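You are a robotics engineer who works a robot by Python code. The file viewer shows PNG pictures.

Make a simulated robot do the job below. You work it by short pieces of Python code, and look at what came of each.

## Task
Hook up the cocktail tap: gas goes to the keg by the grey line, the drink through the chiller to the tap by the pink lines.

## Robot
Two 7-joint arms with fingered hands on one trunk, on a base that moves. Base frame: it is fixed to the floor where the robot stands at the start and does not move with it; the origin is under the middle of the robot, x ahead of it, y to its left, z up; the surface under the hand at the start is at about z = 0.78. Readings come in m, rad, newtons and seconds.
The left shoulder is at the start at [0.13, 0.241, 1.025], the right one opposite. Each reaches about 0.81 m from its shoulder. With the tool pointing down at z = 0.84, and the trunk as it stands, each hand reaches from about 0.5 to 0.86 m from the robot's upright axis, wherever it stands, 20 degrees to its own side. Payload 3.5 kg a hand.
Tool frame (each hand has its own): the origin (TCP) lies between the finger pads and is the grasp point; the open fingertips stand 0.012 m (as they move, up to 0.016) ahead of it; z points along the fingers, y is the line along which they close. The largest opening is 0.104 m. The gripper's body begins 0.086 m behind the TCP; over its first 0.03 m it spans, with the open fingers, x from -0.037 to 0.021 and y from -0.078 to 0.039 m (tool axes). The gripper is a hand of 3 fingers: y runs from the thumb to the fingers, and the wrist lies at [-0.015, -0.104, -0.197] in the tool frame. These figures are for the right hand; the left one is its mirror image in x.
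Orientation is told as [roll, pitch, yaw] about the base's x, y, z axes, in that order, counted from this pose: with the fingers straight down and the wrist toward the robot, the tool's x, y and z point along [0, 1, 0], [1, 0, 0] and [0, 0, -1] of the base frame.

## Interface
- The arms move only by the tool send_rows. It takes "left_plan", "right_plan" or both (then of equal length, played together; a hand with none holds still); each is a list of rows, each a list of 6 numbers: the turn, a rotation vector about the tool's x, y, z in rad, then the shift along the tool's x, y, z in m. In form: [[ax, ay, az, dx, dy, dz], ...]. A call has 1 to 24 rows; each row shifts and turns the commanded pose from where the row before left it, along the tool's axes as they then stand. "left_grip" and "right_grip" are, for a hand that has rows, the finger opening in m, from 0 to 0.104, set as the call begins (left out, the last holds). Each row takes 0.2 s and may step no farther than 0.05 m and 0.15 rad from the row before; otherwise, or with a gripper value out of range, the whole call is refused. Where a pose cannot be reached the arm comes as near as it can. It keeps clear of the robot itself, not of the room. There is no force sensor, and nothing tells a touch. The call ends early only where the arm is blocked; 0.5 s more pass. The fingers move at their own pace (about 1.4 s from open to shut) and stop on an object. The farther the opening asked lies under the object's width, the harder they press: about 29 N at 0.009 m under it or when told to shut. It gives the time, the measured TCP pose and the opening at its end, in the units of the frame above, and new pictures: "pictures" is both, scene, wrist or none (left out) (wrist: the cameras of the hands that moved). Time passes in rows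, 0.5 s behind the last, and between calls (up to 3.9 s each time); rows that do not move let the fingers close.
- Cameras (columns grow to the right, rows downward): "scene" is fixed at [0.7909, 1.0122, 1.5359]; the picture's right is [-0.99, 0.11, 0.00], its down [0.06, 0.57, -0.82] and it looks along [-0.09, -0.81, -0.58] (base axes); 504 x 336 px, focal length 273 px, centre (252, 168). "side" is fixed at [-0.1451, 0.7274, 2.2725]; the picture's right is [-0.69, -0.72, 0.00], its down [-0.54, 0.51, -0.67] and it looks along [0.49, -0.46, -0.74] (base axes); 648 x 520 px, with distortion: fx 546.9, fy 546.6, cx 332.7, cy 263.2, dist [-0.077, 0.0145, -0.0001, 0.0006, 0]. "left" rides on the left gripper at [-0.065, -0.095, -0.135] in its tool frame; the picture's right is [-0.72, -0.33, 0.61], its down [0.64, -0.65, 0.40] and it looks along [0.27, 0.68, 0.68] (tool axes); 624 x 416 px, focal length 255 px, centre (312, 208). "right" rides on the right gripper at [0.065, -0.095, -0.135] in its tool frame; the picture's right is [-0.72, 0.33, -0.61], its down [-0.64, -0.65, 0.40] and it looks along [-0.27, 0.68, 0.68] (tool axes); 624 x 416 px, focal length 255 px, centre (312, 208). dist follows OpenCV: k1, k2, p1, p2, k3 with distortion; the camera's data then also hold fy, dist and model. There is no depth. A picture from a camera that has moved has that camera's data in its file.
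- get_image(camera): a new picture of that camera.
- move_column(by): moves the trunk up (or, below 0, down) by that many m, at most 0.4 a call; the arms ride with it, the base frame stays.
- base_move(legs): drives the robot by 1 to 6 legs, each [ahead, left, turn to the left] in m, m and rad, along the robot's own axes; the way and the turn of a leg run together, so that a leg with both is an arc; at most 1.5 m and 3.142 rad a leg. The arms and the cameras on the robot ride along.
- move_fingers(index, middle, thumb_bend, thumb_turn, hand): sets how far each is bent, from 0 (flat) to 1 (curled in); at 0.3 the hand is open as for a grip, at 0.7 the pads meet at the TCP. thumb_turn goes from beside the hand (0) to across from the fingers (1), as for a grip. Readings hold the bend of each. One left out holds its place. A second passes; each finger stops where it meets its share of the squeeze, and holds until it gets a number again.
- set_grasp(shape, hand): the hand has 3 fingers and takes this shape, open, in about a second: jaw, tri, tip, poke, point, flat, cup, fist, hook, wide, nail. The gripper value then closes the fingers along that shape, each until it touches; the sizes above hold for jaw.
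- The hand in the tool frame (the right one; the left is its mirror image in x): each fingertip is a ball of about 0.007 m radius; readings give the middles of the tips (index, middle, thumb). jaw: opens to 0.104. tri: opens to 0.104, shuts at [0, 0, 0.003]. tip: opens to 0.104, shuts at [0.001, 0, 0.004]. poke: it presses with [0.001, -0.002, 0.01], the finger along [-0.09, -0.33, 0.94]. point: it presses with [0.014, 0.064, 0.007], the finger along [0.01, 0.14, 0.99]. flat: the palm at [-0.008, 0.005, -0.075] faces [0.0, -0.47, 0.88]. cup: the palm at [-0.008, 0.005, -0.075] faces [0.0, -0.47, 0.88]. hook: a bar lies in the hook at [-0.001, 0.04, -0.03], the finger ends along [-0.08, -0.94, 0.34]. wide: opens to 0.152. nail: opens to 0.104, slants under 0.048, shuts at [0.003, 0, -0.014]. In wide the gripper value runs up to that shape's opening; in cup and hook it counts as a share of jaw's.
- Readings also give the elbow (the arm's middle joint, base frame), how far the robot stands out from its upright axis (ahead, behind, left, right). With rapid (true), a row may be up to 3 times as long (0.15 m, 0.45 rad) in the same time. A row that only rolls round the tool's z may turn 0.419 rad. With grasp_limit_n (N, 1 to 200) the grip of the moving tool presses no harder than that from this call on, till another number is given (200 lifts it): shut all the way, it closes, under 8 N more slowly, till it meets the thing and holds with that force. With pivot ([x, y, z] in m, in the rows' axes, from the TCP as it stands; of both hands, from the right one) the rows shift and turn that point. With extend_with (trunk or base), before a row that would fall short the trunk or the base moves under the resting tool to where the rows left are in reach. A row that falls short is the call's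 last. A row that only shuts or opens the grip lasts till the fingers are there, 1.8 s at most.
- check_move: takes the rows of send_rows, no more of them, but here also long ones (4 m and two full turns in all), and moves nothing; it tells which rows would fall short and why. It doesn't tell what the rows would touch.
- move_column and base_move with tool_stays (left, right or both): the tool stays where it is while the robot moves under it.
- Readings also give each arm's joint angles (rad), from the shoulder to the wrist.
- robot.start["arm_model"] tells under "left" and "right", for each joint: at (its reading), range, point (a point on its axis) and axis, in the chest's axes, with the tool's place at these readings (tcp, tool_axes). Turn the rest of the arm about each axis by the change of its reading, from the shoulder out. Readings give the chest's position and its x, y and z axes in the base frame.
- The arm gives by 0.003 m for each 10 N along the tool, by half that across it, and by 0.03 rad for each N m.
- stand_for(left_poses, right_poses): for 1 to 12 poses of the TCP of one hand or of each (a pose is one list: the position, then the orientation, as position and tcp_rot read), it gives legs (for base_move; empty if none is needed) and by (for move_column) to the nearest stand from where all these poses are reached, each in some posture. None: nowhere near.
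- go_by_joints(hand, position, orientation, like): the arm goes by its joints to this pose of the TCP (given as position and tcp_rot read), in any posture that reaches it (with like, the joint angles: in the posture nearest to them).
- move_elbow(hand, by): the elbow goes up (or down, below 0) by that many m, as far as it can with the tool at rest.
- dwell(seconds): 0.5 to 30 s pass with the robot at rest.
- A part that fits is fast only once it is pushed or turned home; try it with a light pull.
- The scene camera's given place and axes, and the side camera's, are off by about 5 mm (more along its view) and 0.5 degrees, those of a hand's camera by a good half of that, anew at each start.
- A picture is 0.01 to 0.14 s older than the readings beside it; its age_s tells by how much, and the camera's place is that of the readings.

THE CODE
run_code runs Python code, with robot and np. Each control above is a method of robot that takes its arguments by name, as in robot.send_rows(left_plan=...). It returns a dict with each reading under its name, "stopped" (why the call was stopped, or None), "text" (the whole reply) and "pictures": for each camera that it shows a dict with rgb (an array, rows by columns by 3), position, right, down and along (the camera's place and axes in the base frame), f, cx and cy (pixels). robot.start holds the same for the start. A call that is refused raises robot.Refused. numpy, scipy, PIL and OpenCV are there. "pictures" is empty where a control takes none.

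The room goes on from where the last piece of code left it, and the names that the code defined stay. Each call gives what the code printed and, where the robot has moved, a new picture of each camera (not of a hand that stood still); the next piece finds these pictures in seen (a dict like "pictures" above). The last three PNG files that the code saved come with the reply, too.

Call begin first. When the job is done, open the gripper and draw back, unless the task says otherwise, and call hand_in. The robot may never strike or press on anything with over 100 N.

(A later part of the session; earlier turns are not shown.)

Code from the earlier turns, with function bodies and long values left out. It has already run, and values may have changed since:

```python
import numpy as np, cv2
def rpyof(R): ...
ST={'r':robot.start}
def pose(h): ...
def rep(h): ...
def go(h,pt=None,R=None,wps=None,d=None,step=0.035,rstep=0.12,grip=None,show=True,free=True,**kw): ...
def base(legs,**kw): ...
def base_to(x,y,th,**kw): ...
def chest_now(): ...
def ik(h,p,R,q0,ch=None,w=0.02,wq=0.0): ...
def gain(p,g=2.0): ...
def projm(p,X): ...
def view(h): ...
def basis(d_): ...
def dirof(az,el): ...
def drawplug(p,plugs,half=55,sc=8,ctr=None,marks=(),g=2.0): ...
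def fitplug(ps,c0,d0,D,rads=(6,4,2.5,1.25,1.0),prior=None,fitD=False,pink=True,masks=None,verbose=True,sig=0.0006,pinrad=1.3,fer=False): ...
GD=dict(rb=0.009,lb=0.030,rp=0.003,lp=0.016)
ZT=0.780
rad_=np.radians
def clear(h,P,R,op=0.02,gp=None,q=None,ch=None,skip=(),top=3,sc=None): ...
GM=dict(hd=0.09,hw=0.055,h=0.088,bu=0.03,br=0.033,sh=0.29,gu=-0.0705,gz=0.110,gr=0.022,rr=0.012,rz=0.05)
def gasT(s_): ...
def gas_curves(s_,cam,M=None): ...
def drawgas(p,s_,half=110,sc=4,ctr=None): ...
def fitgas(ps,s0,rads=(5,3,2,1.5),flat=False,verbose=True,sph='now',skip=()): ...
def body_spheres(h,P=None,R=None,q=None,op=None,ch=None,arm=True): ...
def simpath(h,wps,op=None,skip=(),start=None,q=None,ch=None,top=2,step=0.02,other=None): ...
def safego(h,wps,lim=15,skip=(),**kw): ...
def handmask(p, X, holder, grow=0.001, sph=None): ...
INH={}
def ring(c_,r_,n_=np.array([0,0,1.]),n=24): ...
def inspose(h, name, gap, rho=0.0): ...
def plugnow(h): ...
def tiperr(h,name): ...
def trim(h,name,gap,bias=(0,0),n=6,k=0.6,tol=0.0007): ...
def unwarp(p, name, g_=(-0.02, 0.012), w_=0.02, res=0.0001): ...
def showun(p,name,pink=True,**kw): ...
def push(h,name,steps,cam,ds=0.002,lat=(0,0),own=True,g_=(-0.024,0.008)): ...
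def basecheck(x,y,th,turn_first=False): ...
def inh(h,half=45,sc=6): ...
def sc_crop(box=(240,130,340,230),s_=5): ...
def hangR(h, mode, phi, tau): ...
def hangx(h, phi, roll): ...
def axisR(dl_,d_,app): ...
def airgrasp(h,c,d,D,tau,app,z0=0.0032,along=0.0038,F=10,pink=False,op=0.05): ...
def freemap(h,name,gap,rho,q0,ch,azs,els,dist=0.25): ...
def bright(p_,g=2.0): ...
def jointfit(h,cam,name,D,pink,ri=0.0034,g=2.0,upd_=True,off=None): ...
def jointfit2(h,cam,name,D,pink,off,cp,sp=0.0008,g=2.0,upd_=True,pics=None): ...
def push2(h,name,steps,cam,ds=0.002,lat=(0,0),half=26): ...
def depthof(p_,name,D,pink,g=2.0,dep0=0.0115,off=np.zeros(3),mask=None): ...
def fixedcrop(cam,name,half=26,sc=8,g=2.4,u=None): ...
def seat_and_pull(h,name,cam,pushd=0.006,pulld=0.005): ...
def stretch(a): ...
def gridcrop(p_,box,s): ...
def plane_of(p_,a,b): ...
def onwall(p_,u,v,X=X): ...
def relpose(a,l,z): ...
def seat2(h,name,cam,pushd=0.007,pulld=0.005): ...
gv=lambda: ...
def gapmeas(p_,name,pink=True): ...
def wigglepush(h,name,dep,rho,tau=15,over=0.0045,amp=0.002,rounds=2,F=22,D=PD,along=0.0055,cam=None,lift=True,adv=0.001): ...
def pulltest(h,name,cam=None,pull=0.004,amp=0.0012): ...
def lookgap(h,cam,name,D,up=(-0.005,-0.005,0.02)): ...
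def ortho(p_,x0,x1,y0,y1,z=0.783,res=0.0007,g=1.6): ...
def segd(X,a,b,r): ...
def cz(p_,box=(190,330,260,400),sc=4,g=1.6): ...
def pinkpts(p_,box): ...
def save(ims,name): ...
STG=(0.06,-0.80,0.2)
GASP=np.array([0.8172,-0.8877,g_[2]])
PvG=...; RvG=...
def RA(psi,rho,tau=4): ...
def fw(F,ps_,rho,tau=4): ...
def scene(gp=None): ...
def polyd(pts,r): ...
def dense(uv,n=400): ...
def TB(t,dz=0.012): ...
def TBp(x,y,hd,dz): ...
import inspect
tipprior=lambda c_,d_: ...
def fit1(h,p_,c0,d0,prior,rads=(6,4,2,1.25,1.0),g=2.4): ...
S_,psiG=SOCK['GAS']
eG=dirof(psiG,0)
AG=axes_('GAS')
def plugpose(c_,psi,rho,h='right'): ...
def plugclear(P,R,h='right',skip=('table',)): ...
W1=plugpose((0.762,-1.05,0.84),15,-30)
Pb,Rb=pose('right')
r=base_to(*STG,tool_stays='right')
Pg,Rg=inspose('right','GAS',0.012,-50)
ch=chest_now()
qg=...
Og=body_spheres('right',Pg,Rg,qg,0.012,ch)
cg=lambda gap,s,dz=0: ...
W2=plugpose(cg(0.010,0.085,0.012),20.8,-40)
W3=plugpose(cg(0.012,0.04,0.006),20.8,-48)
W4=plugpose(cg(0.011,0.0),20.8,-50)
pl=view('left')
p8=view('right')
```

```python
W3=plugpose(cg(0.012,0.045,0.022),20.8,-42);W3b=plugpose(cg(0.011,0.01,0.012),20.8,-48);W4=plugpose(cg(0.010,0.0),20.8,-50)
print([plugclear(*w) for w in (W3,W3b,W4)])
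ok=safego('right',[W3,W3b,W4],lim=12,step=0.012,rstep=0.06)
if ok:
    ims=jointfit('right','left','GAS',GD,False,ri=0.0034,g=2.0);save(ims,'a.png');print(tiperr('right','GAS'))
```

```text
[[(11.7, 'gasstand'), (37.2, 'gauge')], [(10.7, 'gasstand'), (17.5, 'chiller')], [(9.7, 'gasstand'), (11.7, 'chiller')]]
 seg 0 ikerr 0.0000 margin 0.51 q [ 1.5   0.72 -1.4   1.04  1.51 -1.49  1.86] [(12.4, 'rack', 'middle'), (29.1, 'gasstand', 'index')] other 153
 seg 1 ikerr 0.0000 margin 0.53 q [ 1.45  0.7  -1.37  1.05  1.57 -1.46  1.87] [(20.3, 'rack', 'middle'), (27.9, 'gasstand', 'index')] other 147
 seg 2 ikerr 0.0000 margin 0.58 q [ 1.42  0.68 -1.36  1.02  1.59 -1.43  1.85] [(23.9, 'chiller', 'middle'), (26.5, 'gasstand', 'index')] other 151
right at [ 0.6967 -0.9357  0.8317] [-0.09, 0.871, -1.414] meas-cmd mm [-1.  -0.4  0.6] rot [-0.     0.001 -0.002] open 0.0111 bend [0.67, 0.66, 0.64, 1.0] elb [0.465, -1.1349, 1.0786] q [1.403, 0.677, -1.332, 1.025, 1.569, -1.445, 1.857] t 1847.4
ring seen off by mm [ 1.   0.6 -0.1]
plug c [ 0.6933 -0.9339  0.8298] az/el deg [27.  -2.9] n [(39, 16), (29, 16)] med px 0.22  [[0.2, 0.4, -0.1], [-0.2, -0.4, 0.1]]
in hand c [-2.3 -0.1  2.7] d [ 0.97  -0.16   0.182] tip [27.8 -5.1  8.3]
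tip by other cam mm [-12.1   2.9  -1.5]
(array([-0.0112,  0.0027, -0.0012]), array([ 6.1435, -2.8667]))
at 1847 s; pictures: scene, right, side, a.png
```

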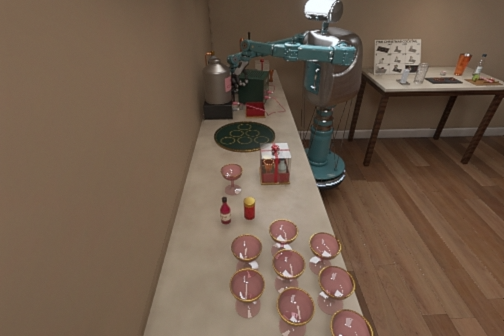

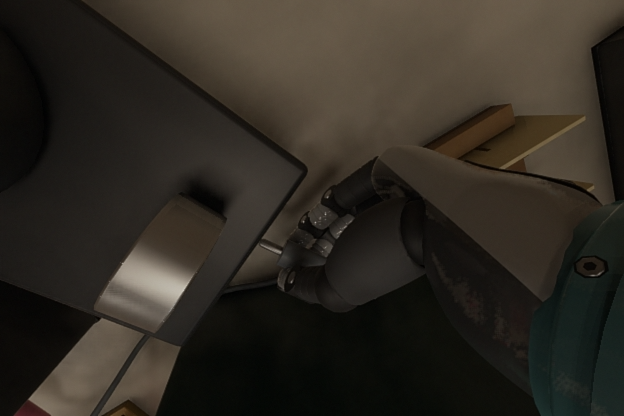

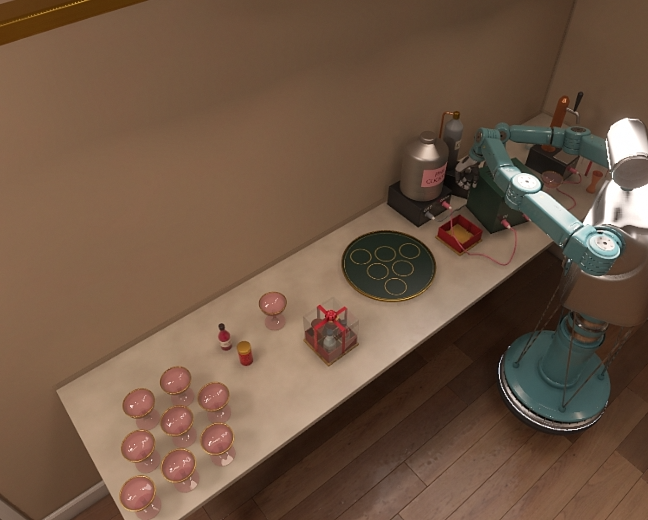

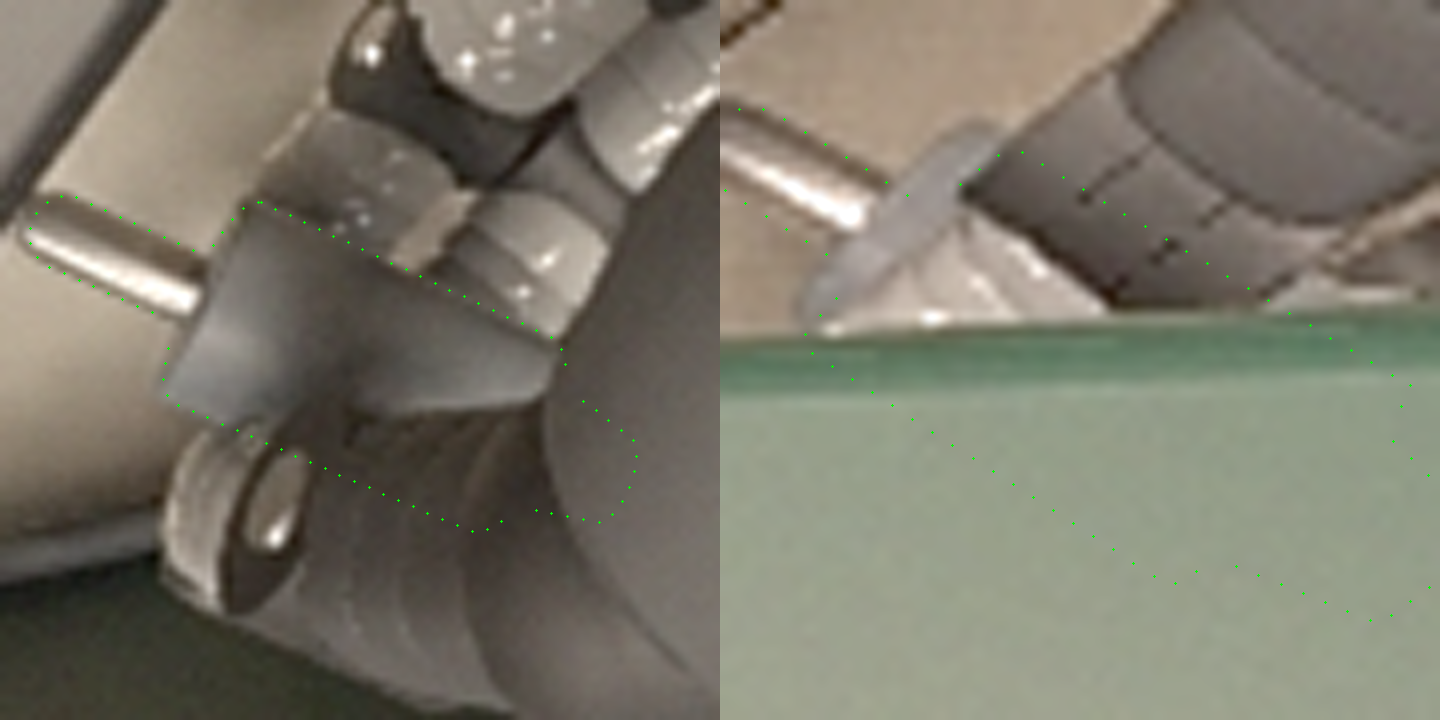

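```python
pl=view('left');po=view('right');print(pl['position'],po['position'])
for p_ in (pl,po):
    v_=S_-0.01*eG-p_['position'];print(np.round(AG@v_/np.linalg.norm(v_),2),np.linalg.norm(v_))
u,v=projm(pl,S_-0.012*eG)[0].astype(int);print(u,v)
save([cv2.resize(gain(pl,2.0)[v-45:v+35,u-50:u+60],None,fx=14,fy=14,interpolation=cv2.INTER_CUBIC)],'a.png')
print(ST['r']['right_fingertips'])
```

```text
[ 0.6462 -0.8294  1.1224] [ 0.7764 -0.959   0.9856]
[ 0.12 -0.36 -0.92] 0.3166044342163157
[-0.21  0.32 -0.92] 0.16855140105355482
519 132
[[0.0073, 0.0108, 0.0033], [-0.0107, 0.0118, 0.0036], [-0.0006, -0.0163, 0.0022]]
at 1847 s; pictures: a.png
```

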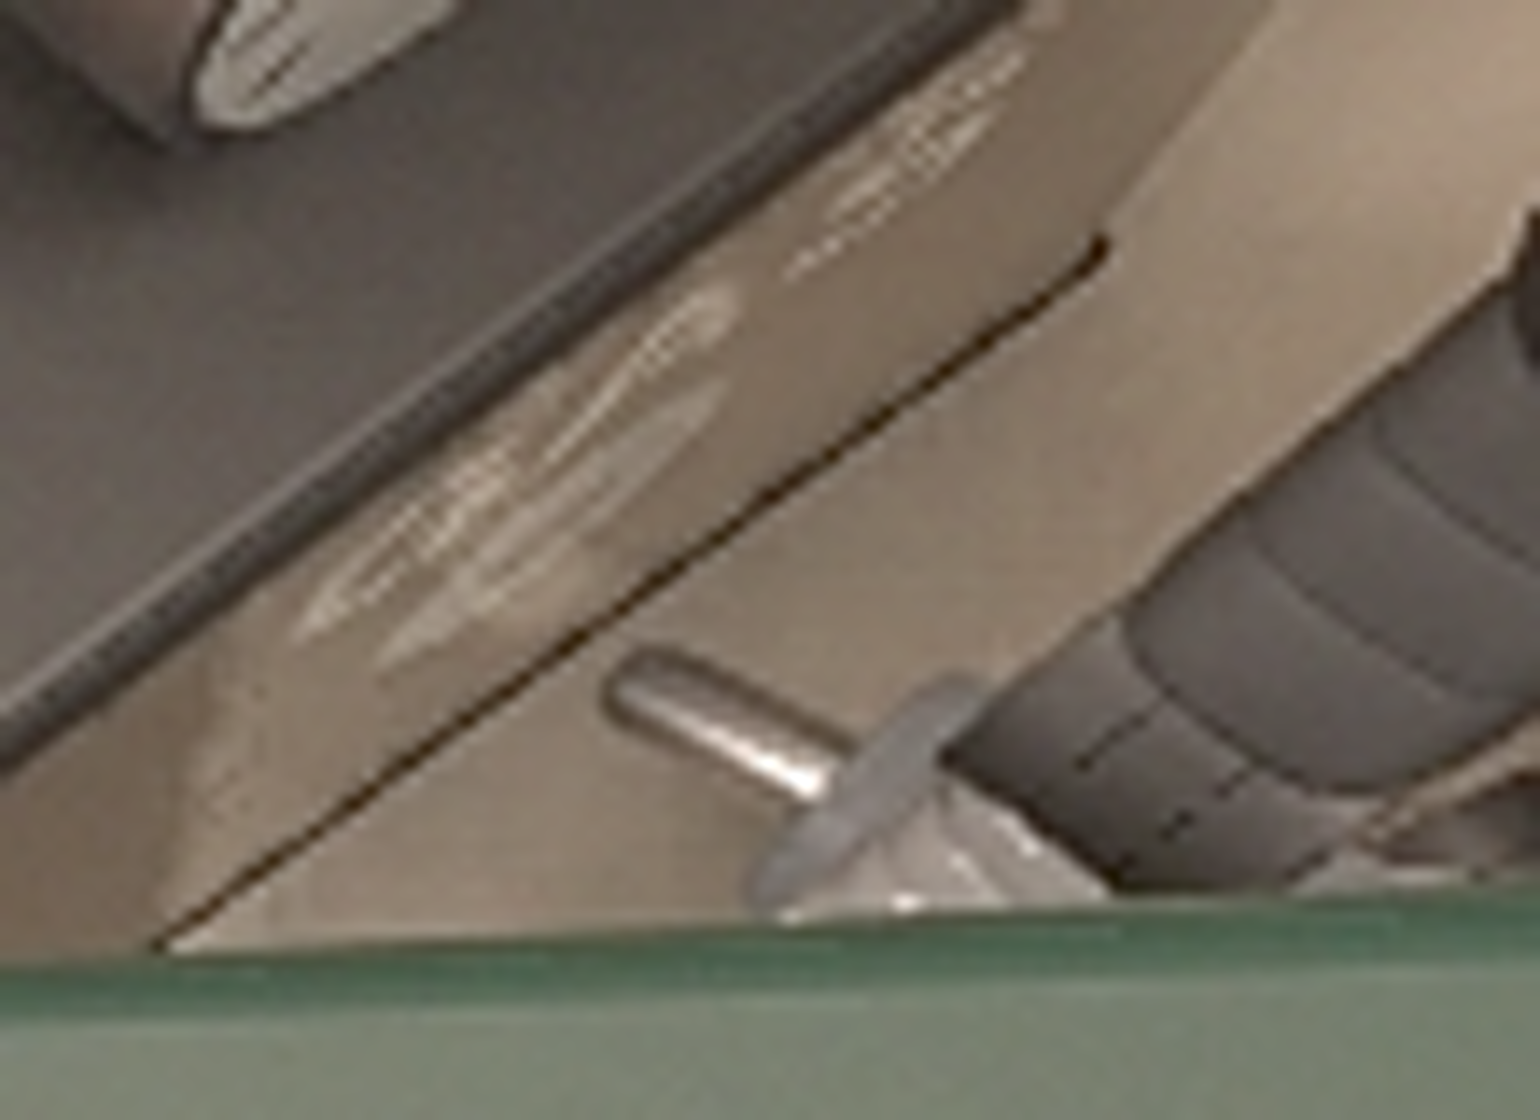

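```python
offG=jointfit.off.copy();print(np.round(AG@offG*1000,1))
def gasfit(pics=None,off=None,cp=None,sp=0.001,upd_=True,g=2.0,sig=0.0005):
    h='right';po,pl=pics or (view(h),view('left'));gasfit.pics=(po,pl);c0,d0=po['P']+po['R']@INH[h][0],po['R']@INH[h][1]
    pl=dict(pl);pl['position']=pl['position']-(offG if off is None else off)
    sph=body_spheres(h,po['P'],po['R'],op=max(0,ST['r'][h+'_opening'])-0.001,arm=False)
    m=handmask(po,c0,h,grow=-0.0012,sph=sph)
    # the stand's top hides what lies beyond its front edge
    top=lambda p_:projm(p_,np.array([S_+s*AG[1]+a*eG+[0,0,ZT-S_[2]] for s,a in((-.06,-0.0015),(.06,-0.0015),(.06,.05),(-.06,.05))]))
    mm=np.zeros((416,624),np.uint8);cv2.fillPoly(mm,[top(po).round().astype(np.int32)],1);m=m|(mm>0)
    keep=np.zeros((416,624),np.uint8);B_=basis(d0)
    pts=np.concatenate([c0+a*d0+r_*(np.cos(t)*B_[:,1]+np.sin(t)*B_[:,2])[None] for a,r_ in((0.0135,0.012),(0.019,0.012),(0.036,0.007)) for t in np.linspace(0,6.28,16)])
    cv2.fillConvexPoly(keep,cv2.convexHull(projm(pl,pts).round().astype(np.int32)),1)
    rgb=pl['rgb'].astype(int);green=cv2.dilate(((rgb[...,1]-rgb[...,0])>8).astype(np.uint8),np.ones((3,3),np.uint8))>0
    ml=(keep==0)|green|handmask(pl,c0+0.015*d0,h,grow=-0.0005,sph=sph)
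    pr=None if cp is None else (lambda c_,d_:(po['R'].T@(c_-po['P'])-cp)/np.array([0.003,sp,0.003]))
    c_,d_,_=fitplug([bright(po,g),bright(pl,g)],c0,d0,GD,rads=(3,2,1.25,1.0),masks=[m,ml],pink=False,fer=False,sig=sig,pinrad=2.1,prior=pr)
    cl_=po['R'].T@(c_-po['P']);dl_=po['R'].T@d_
    print('in hand c',np.round(cl_*1000,1),'d',np.round(dl_,3),'tip',np.round((cl_+0.031*dl_)*1000,1),'| tip mm',[np.round(AG@(c_+o_+0.031*d_-S_)*1000,1) for o_ in fitplug.off])
    if upd_: INH[h]=(cl_,dl_,GD)
    ax=S_-np.linspace(0,0.07,36)[:,None]*eG
    tint=lambda p_,m_:dict(p_,rgb=np.where(m_[...,None],p_['rgb']*np.array([1,1,1.25]),p_['rgb']).clip(0,255).astype(np.uint8))
    return [drawplug(tint(po,m),[(c_+fitplug.off[0],d_,GD)],half=40,sc=9,g=2.4,marks=[ax],ctr=c_+0.012*d_),drawplug(tint(pl,ml),[(c_+fitplug.off[1],d_,GD)],half=30,sc=12,marks=[ring(S_,0.012,eG),ax],g=2.4,ctr=c_+0.025*d_)]
print(GASP)
Xs=S_+0.01*eG
for z in np.arange(0.86,0.89,0.005): print(round(z,3),round(float(scene()['gasstand'](np.r_[Xs[:2],z][None])[0]),4),end='; ')
```

```text
[ 1.   0.6 -0.1]
[ 0.8172 -0.8877  0.3636]
0.86 -0.008; 0.865 -0.003; 0.87 0.002; 0.875 0.007; 0.88 0.012; 0.885 0.017; 0.89 0.022;
at 1847 s; pictures: none, as the robot has not moved
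```

```python
ZT=0.868
ims=gasfit();save(ims,'a.png');print(tiperr('right','GAS'))
po,pl=gasfit.pics;pl2=dict(pl);pl2['position']=pl['position']-offG
save([showun(pl2,'GAS',pink=False,g_=(-0.034,0.006)),showun(po,'GAS',pink=False,g_=(-0.034,0.006))],'b.png')
```

```text
plug c [ 0.6935 -0.9339  0.8304] az/el deg [27.1 -3.3] n [(38, 17), (6, 17)] med px 0.20  [[0.5, 0.3, 0.0], [-0.5, -0.3, -0.0]]
in hand c [-2.4 -0.4  2. ] d [ 0.97  -0.156  0.188] tip [27.6 -5.2  7.8] | tip mm [array([-11. ,   3.2,  -1.2]), array([-12.1,   3. ,  -1.2])]
(array([-0.0115,  0.0024, -0.0007]), array([ 6.2475, -3.3027]))
right in picture = 0.93 left + -0.36 up
right in picture = 0.95 left + 0.32 up
at 1847 s; pictures: a.png, b.png
```

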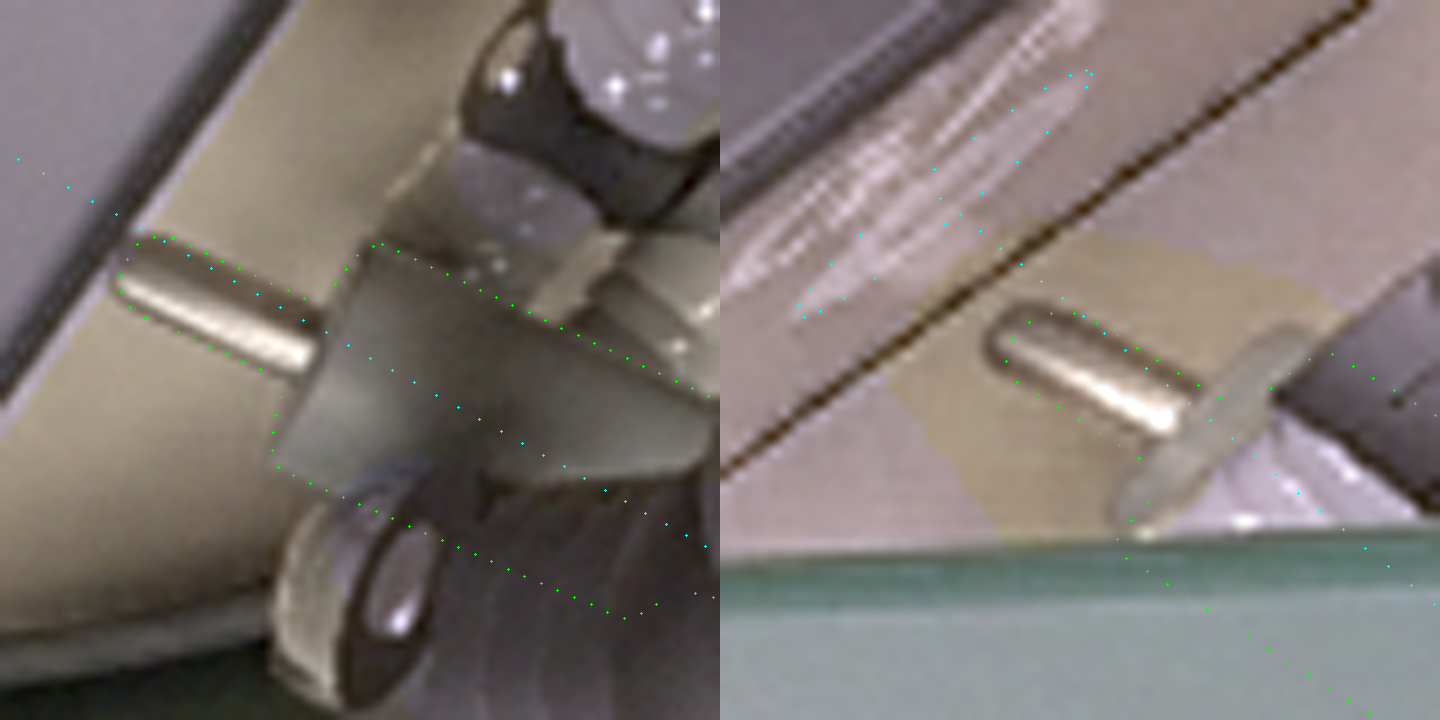

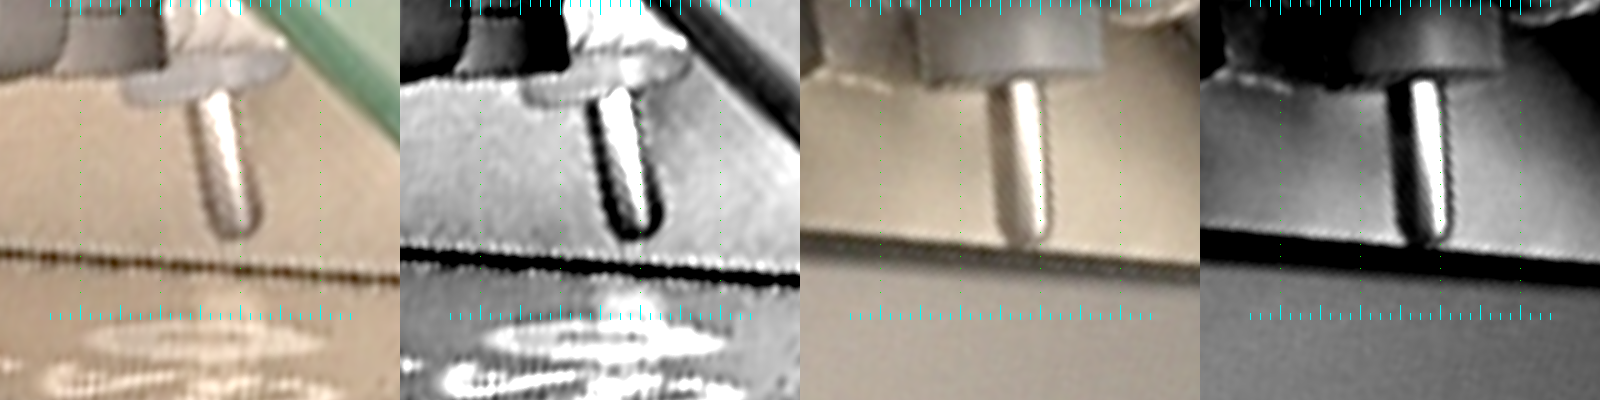

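```python
src=inspect.getsource(gasfit).replace("pr=None if cp is None else (lambda c_,d_:(po['R'].T@(c_-po['P'])-cp)/np.array([0.003,sp,0.003]))","pr=lambda c_,d_:np.r_[((po['R'].T@(c_-po['P']))[1]-cy)/sp,((po['R'].T@d_)[1]-dy)/sd]").replace("cp=None,","cy=-0.0015,dy=-0.08,sd=0.01,")
exec(src)
ims=gasfit(pics=gasfit.pics if hasattr(gasfit,'pics') else (po,pl));save(ims,'a.png');print(tiperr('right','GAS'))
q=np.array(ST['r']['right_joint angles']);ch=chest_now()
for rho in (-50,-53,-56,-59):
    o=[]
    for gap in (0.008,0.004,-0.005):
        P,R=inspose('right','GAS',gap,rho);qq=q
        for _ in range(3): qq,e_,_p=ik('right',P,R,qq,ch,w=0.01,wq=0.05)
        o.append(clear('right',P,R,0.011,q=qq,ch=ch,top=2))
    print(rho,o)
```

```text
plug c [ 0.6944 -0.9353  0.8331] az/el deg [28.9 -9.3] n [(40, 19), (5, 13)] med px 0.23  [[0.8, 1.4, -0.3], [-0.8, -1.4, 0.3]]
in hand c [-2.  -1.5 -1. ] d [ 0.957 -0.093  0.276] tip [27.6 -4.3  7.6] | tip mm [array([-10.4,   3.4,  -2. ]), array([-13. ,   1.3,  -1.4])]
(array([-0.0116,  0.0016, -0.0012]), array([ 8.0357, -9.3017]))
-50 [[(8.2, 'chiller', 'flange'), (22.8, 'rack', 'middle')], [(11.2, 'chiller', 'flange'), (19.9, 'gasstand', 'index')], [(10.9, 'gasstand', 'index'), (18.0, 'chiller', 'flange')]]
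-53 [[(12.5, 'chiller', 'flange'), (19.3, 'rack', 'middle')], [(15.5, 'chiller', 'flange'), (19.9, 'gasstand', 'index')], [(10.9, 'gasstand', 'index'), (22.3, 'chiller', 'flange')]]
-56 [[(16.1, 'rack', 'middle'), (16.7, 'chiller', 'flange')], [(17.4, 'rack', 'middle'), (19.8, 'chiller', 'flange')], [(10.9, 'gasstand', 'index'), (20.5, 'rack', 'middle')]]
-59 [[(13.2, 'rack', 'middle'), (19.3, 'table', 'middle')], [(14.6, 'rack', 'middle'), (19.3, 'table', 'middle')], [(10.9, 'gasstand', 'index'), (17.5, 'rack', 'palm')]]
at 1847 s; pictures: a.png
```

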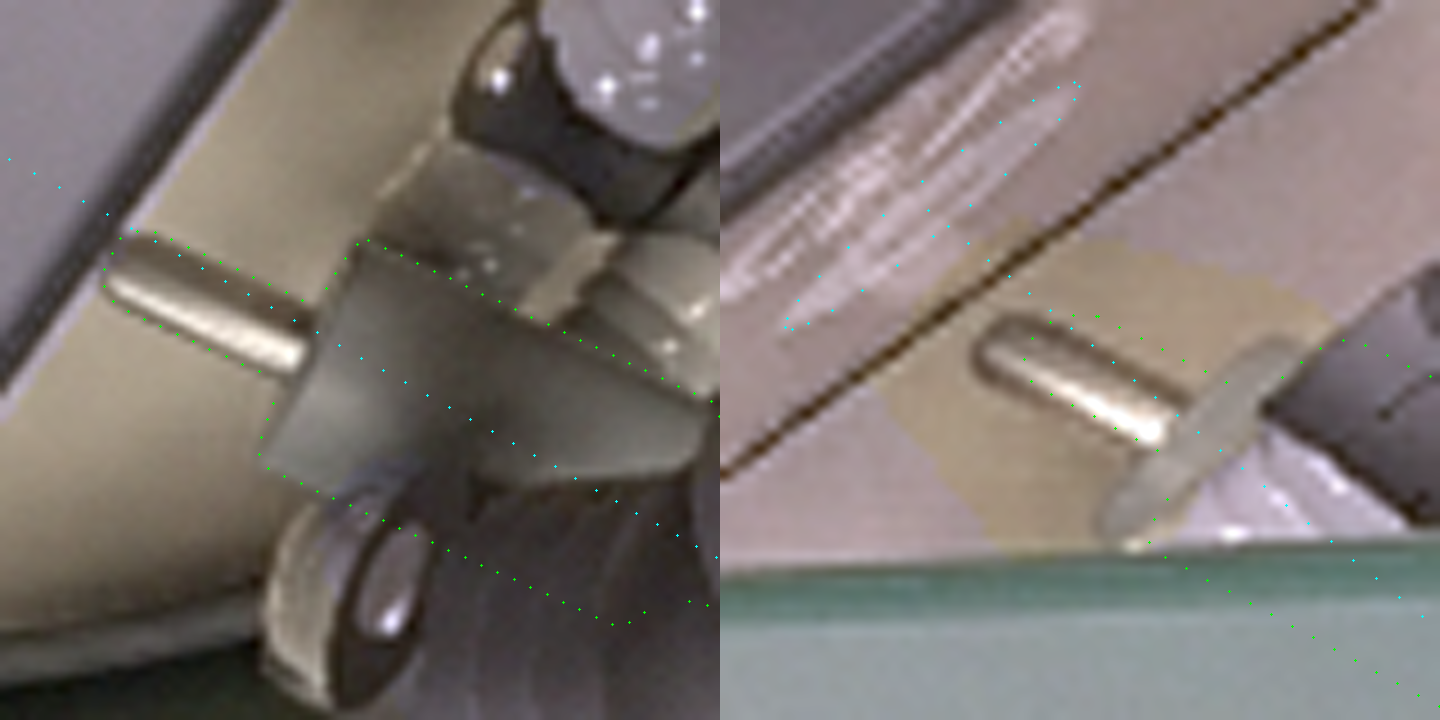

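```python
def setplug(tip,a,b,p_=None):
    P,R=(p_['P'],p_['R']) if p_ else pose('right');d_=dirof(psiG+rad_(a),rad_(b));c_=S_+np.array(tip)/1000@AG-0.031*d_
    INH['right']=(R.T@(c_-P),R.T@d_,GD);print('in hand c',np.round(INH['right'][0]*1000,1),'d',np.round(INH['right'][1],3))
def two(g_=(-0.03,0.006),sc=2):
    po,pl=view('right'),view('left');two.pics=(po,pl);pl2=dict(pl);pl2['position']=pl['position']-offG;out=[]
    for p_ in(pl2,po):
        im,k_=unwarp(p_,'GAS',g_=g_,w_=0.016,res=0.0001/sc)
        g1=np.ascontiguousarray((255*(np.clip(im,0,255)/np.percentile(im,99.5)).clip(0,1)**0.75).astype(np.uint8));H_,W_=g1.shape[:2];k=10*sc
        for x_ in range(-15,16): cv2.line(g1,(W_//2+x_*k,0),(W_//2+x_*k,20 if x_%3==0 else 8),(0,255,255),1)
        for x_ in(-12,-9,-3,3,9,12):
            for y_ in range(30,H_,24): cv2.circle(g1,(W_//2+x_*k,y_),1,(0,255,0) if abs(x_)==3 else (255,255,0),-1)
        for y_ in range(int(np.ceil(g_[0]*1000)),1): cv2.line(g1,(W_-(30 if y_%5==0 else 14),int((y_-g_[0]*1000)*k)),(W_-1,int((y_-g_[0]*1000)*k)),(0,255,255),1)
        out.append(g1)
    save(np.hstack(out),'b.png');print('hand says',[np.round(x*k_,1) for x,k_ in zip(tiperr('right','GAS'),(1000,1))],ST['r']['right_opening'],np.round(np.array(ST['r']['right_fingertips'])*1000,1).tolist())
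setplug((-10,2.95,-1.3),7.8,-9.3,po)
P,R=inspose('right','GAS',0.0055,-55)
if safego('right',[(P,R)],lim=10,step=0.005,rstep=0.04,free=False):
    trim('right','GAS',0.0055,n=4);two()
```

```text
in hand c [-0.5 -2.4 -0.6] d [ 0.958 -0.09   0.273]
 seg 0 ikerr 0.0001 margin 0.63 q [ 1.3   0.82 -1.27  1.25  1.57 -1.22  2.02] [(16.6, 'chiller', 'flange'), (16.7, 'rack', 'middle')] other 157
right at [ 0.699  -0.9325  0.8282] [0.136, 0.978, -1.371] meas-cmd mm [-0.6 -0.1  0.7] rot [-0.002  0.003  0.004] open 0.0108 bend [0.67, 0.67, 0.64, 1.0] elb [0.4352, -1.1752, 1.0679] q [1.321, 0.826, -1.314, 1.246, 1.593, -1.203, 2.012] t 1848.9
  err mm [-0.6  0.2  0.6] ang [ 0.2 -0.2]
  err mm [-0.6 -0.3  0.1] ang [ 0.2 -0.1]
right in picture = 0.93 left + -0.36 up
right in picture = 0.91 left + 0.42 up
hand says [array([-6.1, -0.3,  0.1]), array([ 0.2, -0.1])] 0.0108 [[7.3, 10.8, 3.3], [-11.0, 10.7, 4.8], [-0.6, -16.3, 2.2]]
at 1850 s; pictures: scene, right, side, b.png
```

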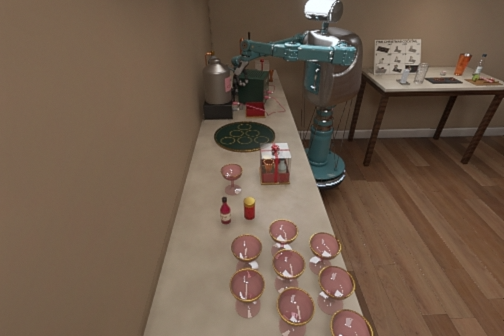

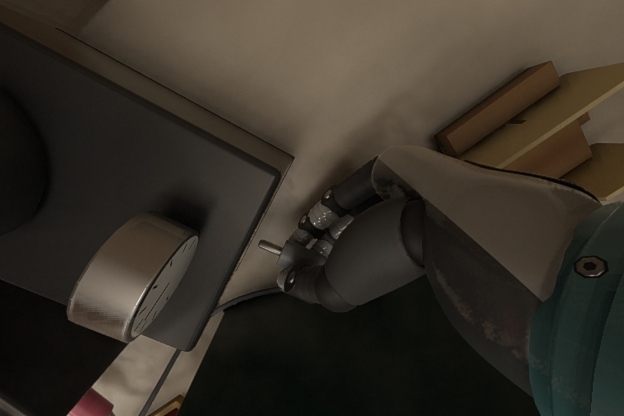

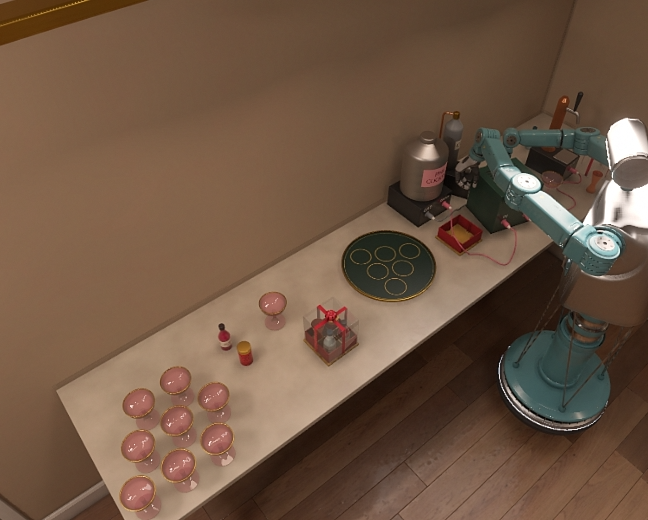

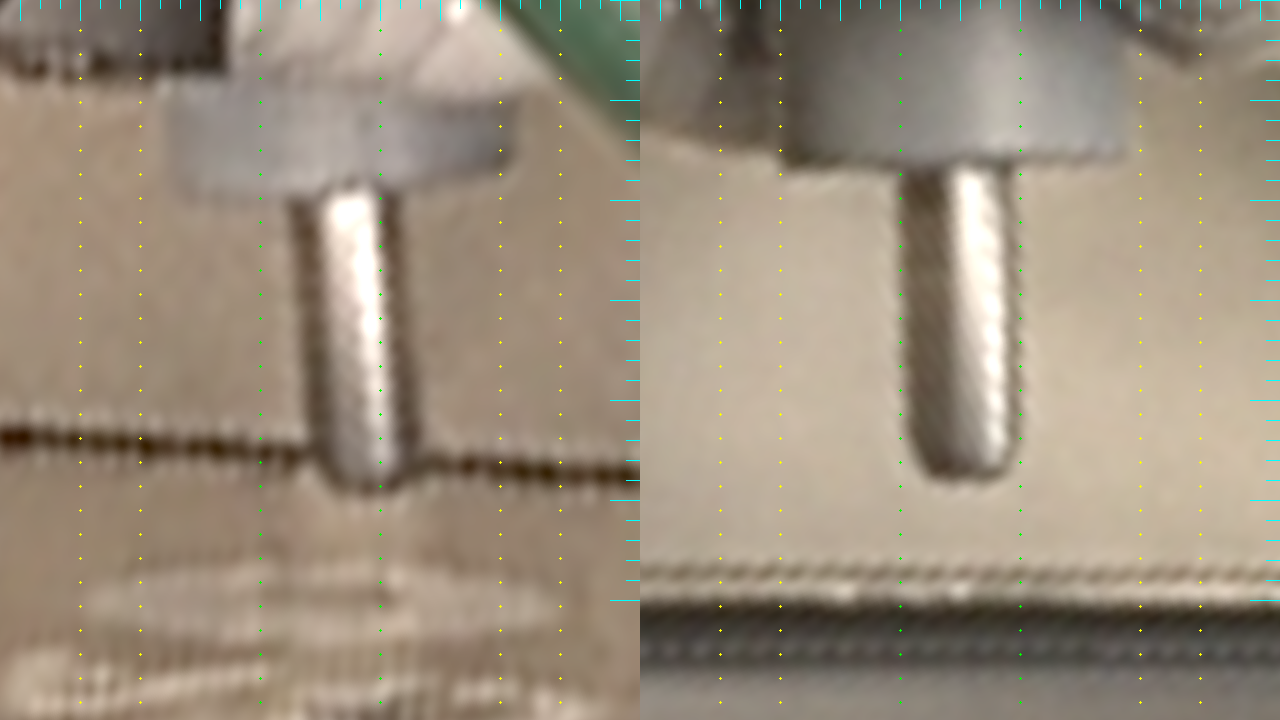

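```python
users=[k for k,v in list(globals().items()) if inspect.isfunction(v) and 'ZT' in v.__code__.co_names];print(users)
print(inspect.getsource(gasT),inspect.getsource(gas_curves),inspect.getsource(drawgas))
ZTOP=0.868;ZT=0.780;exec(src.replace('ZT-','ZTOP-'))
po,pl=two.pics
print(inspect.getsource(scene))
```

```text
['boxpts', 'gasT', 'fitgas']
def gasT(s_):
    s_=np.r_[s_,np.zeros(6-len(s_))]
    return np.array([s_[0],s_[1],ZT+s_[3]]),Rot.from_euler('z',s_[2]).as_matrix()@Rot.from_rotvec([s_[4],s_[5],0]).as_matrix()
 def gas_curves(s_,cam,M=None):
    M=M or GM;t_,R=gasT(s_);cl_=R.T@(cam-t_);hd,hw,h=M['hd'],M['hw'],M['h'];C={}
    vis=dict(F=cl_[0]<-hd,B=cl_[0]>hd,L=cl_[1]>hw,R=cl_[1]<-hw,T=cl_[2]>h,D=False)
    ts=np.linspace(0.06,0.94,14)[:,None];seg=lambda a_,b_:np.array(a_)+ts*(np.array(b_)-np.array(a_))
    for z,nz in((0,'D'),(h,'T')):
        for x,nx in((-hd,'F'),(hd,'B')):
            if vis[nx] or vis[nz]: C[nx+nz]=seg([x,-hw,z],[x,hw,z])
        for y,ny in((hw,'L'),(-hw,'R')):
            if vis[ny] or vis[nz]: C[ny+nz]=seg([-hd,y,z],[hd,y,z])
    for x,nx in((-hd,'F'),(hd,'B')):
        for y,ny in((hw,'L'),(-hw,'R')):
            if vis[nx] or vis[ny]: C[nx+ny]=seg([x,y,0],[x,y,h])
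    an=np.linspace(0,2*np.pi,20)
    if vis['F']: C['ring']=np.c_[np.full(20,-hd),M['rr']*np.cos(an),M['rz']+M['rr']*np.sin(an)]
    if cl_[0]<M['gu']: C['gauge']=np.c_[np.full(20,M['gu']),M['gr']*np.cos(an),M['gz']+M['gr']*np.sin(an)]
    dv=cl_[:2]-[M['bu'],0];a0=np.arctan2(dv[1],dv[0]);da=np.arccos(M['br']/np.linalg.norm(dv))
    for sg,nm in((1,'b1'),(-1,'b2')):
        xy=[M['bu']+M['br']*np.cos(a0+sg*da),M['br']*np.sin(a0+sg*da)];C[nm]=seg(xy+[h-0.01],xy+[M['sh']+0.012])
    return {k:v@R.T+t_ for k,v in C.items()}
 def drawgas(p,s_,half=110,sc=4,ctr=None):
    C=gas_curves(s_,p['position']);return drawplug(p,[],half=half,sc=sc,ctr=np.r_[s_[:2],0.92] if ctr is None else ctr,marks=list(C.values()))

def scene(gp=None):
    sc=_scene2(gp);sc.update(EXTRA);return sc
at 1850 s; pictures: none, as the robot has not moved
```

```python
print(GM)
s1,_=fitgas([bright(po,2.2)],GASP,flat=True,skip=('b1','b2','ring'),rads=(4,3,2,1.5))
def sockof(s_):
    t_,R=gasT(s_);return t_+R@np.array([-GM['hd'],0,GM['rz']])
print(np.round(AG@(sockof(s1)-S_)*1000,1),np.round(AG@(sockof(GASP)-S_)*1000,1),np.degrees(s1[2]))
def dr(p_,s_,box=(130,370,50,330),sc=4):
    im=cv2.resize(gain(p_,2.6)[box[0]:box[1],box[2]:box[3]],None,fx=sc,fy=sc,interpolation=cv2.INTER_CUBIC)
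    for X in gas_curves(s_,p_['position']).values():
        for uu in projm(p_,X): cv2.circle(im,tuple(np.round((uu-[box[2],box[0]]+0.5)*sc-0.5).astype(int).tolist()),1,(0,255,255),-1)
    return im
save([dr(po,GASP,sc=5)],'a.png')
```

```text
{'hd': 0.09, 'hw': 0.055, 'h': 0.09, 'bu': 0.03, 'br': 0.034, 'sh': 0.29, 'gu': -0.069, 'gz': 0.112, 'gr': 0.0215, 'rr': 0.012, 'rz': 0.05}
gas shift mm [  5.6 -41.5] turn 25.2 tilt [-0. -0.] lift {'FL': -0.1, 'FR': -0.1, 'BL': -0.1, 'BR': -0.1} n 88 res 0.37
[-1.   1.1  0.1] [-0.3 -1.1  0.2] 19.641446110147918
at 1850 s; pictures: a.png
```

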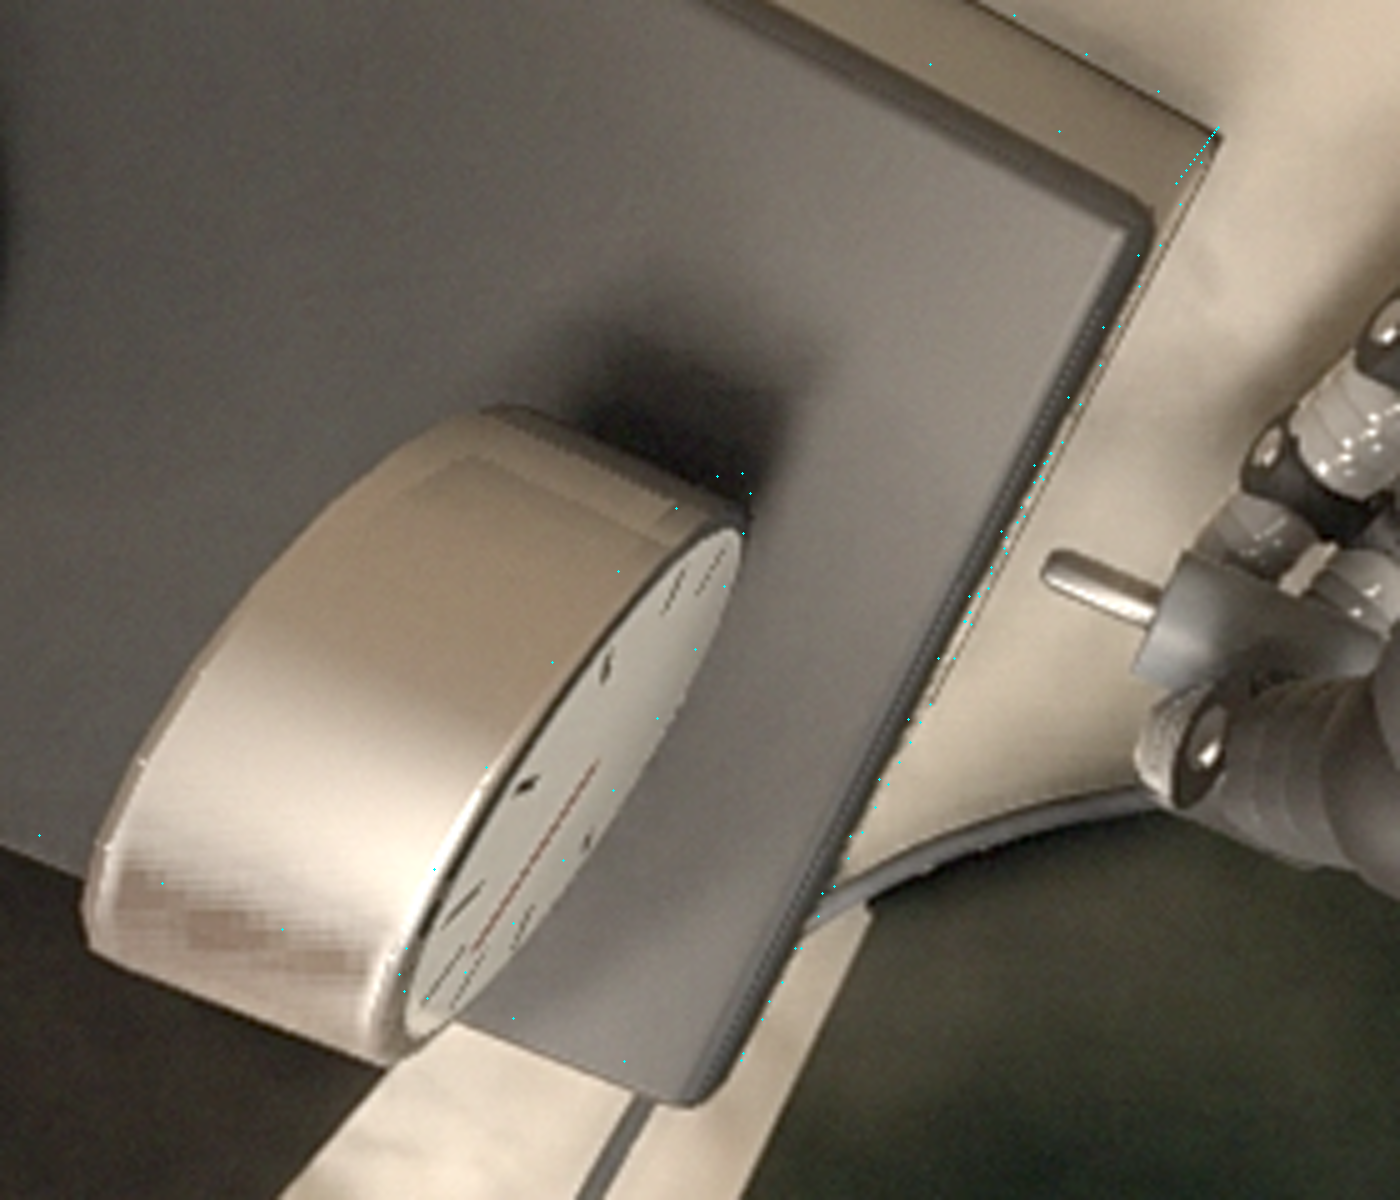

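```python
setplug((-5.6,0.65,-3.9),3.7,-4.0,po)
go('right',d=np.array([0.002,-0.00065,0.0039])@AG,step=0.003,show=False,free=False)
trim('right','GAS',0.0035,n=4);two()
```

```text
in hand c [ 0.4 -1.6 -0.8] d [ 0.931 -0.068  0.358]
  err mm [0.7 0.1 0.7] ang [ 3.7 -4. ]
  err mm [0.7 0.2 0.7] ang [ 3.7 -4. ]
  err mm [0.7 0.3 0.6] ang [ 3.7 -4. ]
right in picture = 0.93 left + -0.36 up
right in picture = 0.91 left + 0.42 up
hand says [array([-2.8,  0.3,  0.6]), array([ 3.7, -4. ])] 0.0108 [[7.3, 10.8, 3.3], [-11.0, 10.7, 4.8], [-0.6, -16.3, 2.2]]
at 1851 s; pictures: scene, right, side, b.png
```

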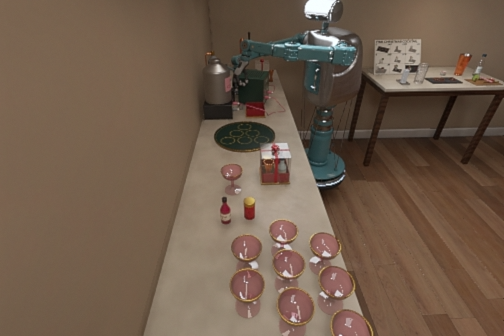

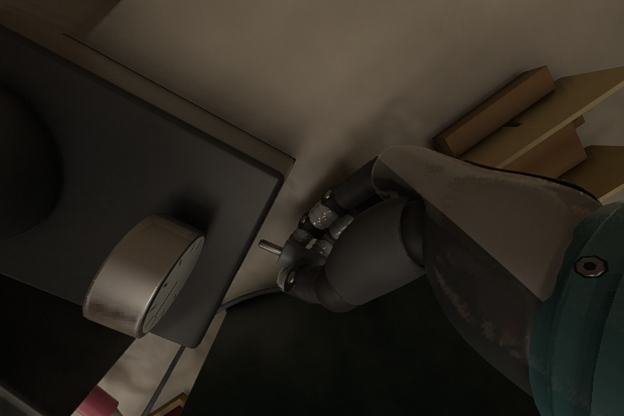

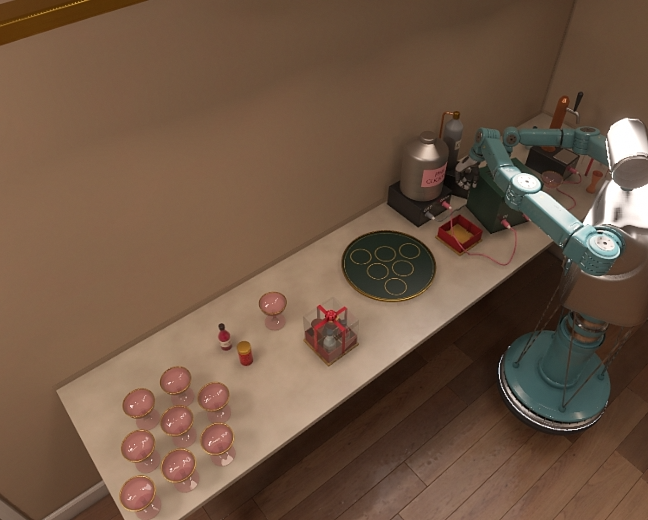

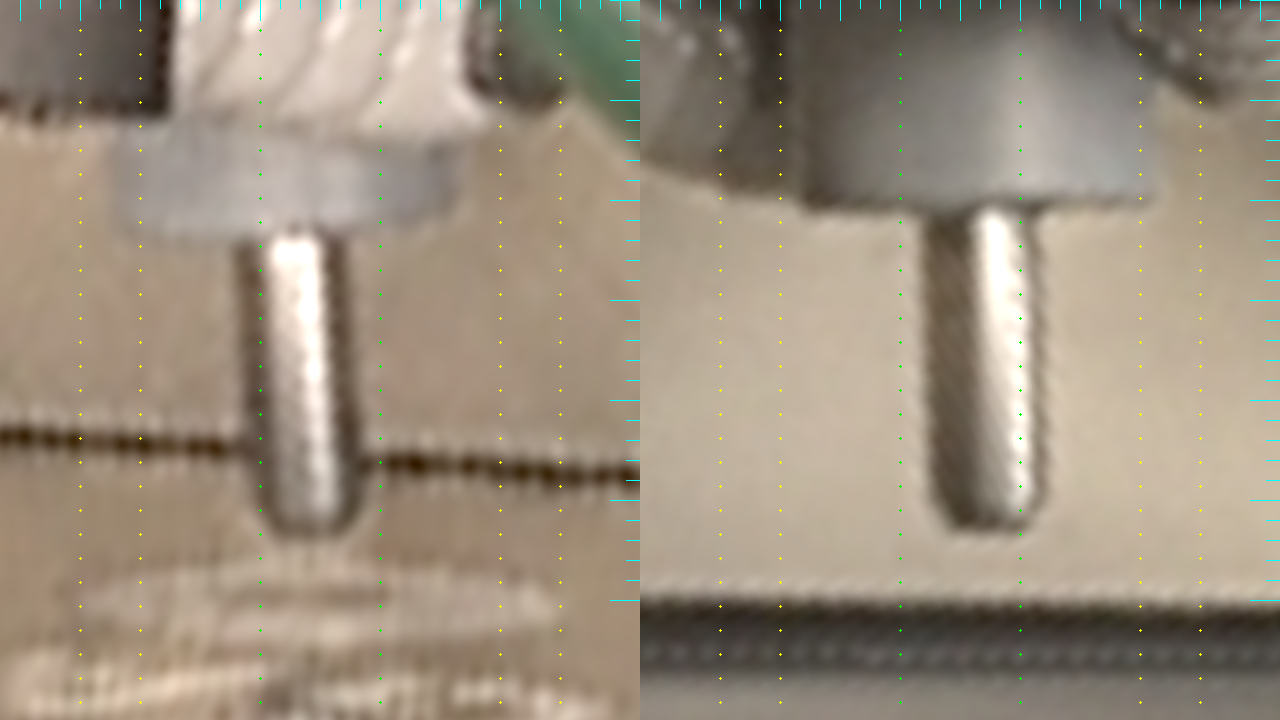

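```python
go('right',d=np.array([0.001,0.0004,-0.0006])@AG,show=False,free=False)
push('right','GAS',4,cam='left',g_=(-0.028,0.006))
two()
```

```text
tip mm [-1.4  0.6 -0.2] ang [ 3.7 -4. ] cmd-meas [ 1.1 -0.1 -0.4] open 0.0115 [  7.3 -11.   -0.6]
tip mm [ 0.4  0.1 -1.1] ang [ 3.7 -4.1] cmd-meas [1.3 0.5 0.5] open 0.0119 [  7.3 -11.3  -0.6]
tip mm [ 3.6  1.  -0.6] ang [ 3.6 -4. ] cmd-meas [ 0.1 -0.6 -0. ] open 0.0119 [  7.3 -11.3  -0.6]
tip mm [ 3.9 -0.4  0.1] ang [ 3.5 -4.1] cmd-meas [ 1.8  0.8 -0.7] open 0.0118 [  7.3 -11.3  -0.6]
right in picture = 0.93 left + -0.36 up
right in picture = 0.91 left + 0.42 up
hand says [array([ 3.9, -0.4,  0.1]), array([ 3.5, -4.1])] 0.0118 [[7.3, 10.8, 3.3], [-11.3, 11.5, 3.5], [-0.6, -16.3, 2.2]]
at 1854 s; pictures: scene, right, side, p.png, b.png
```

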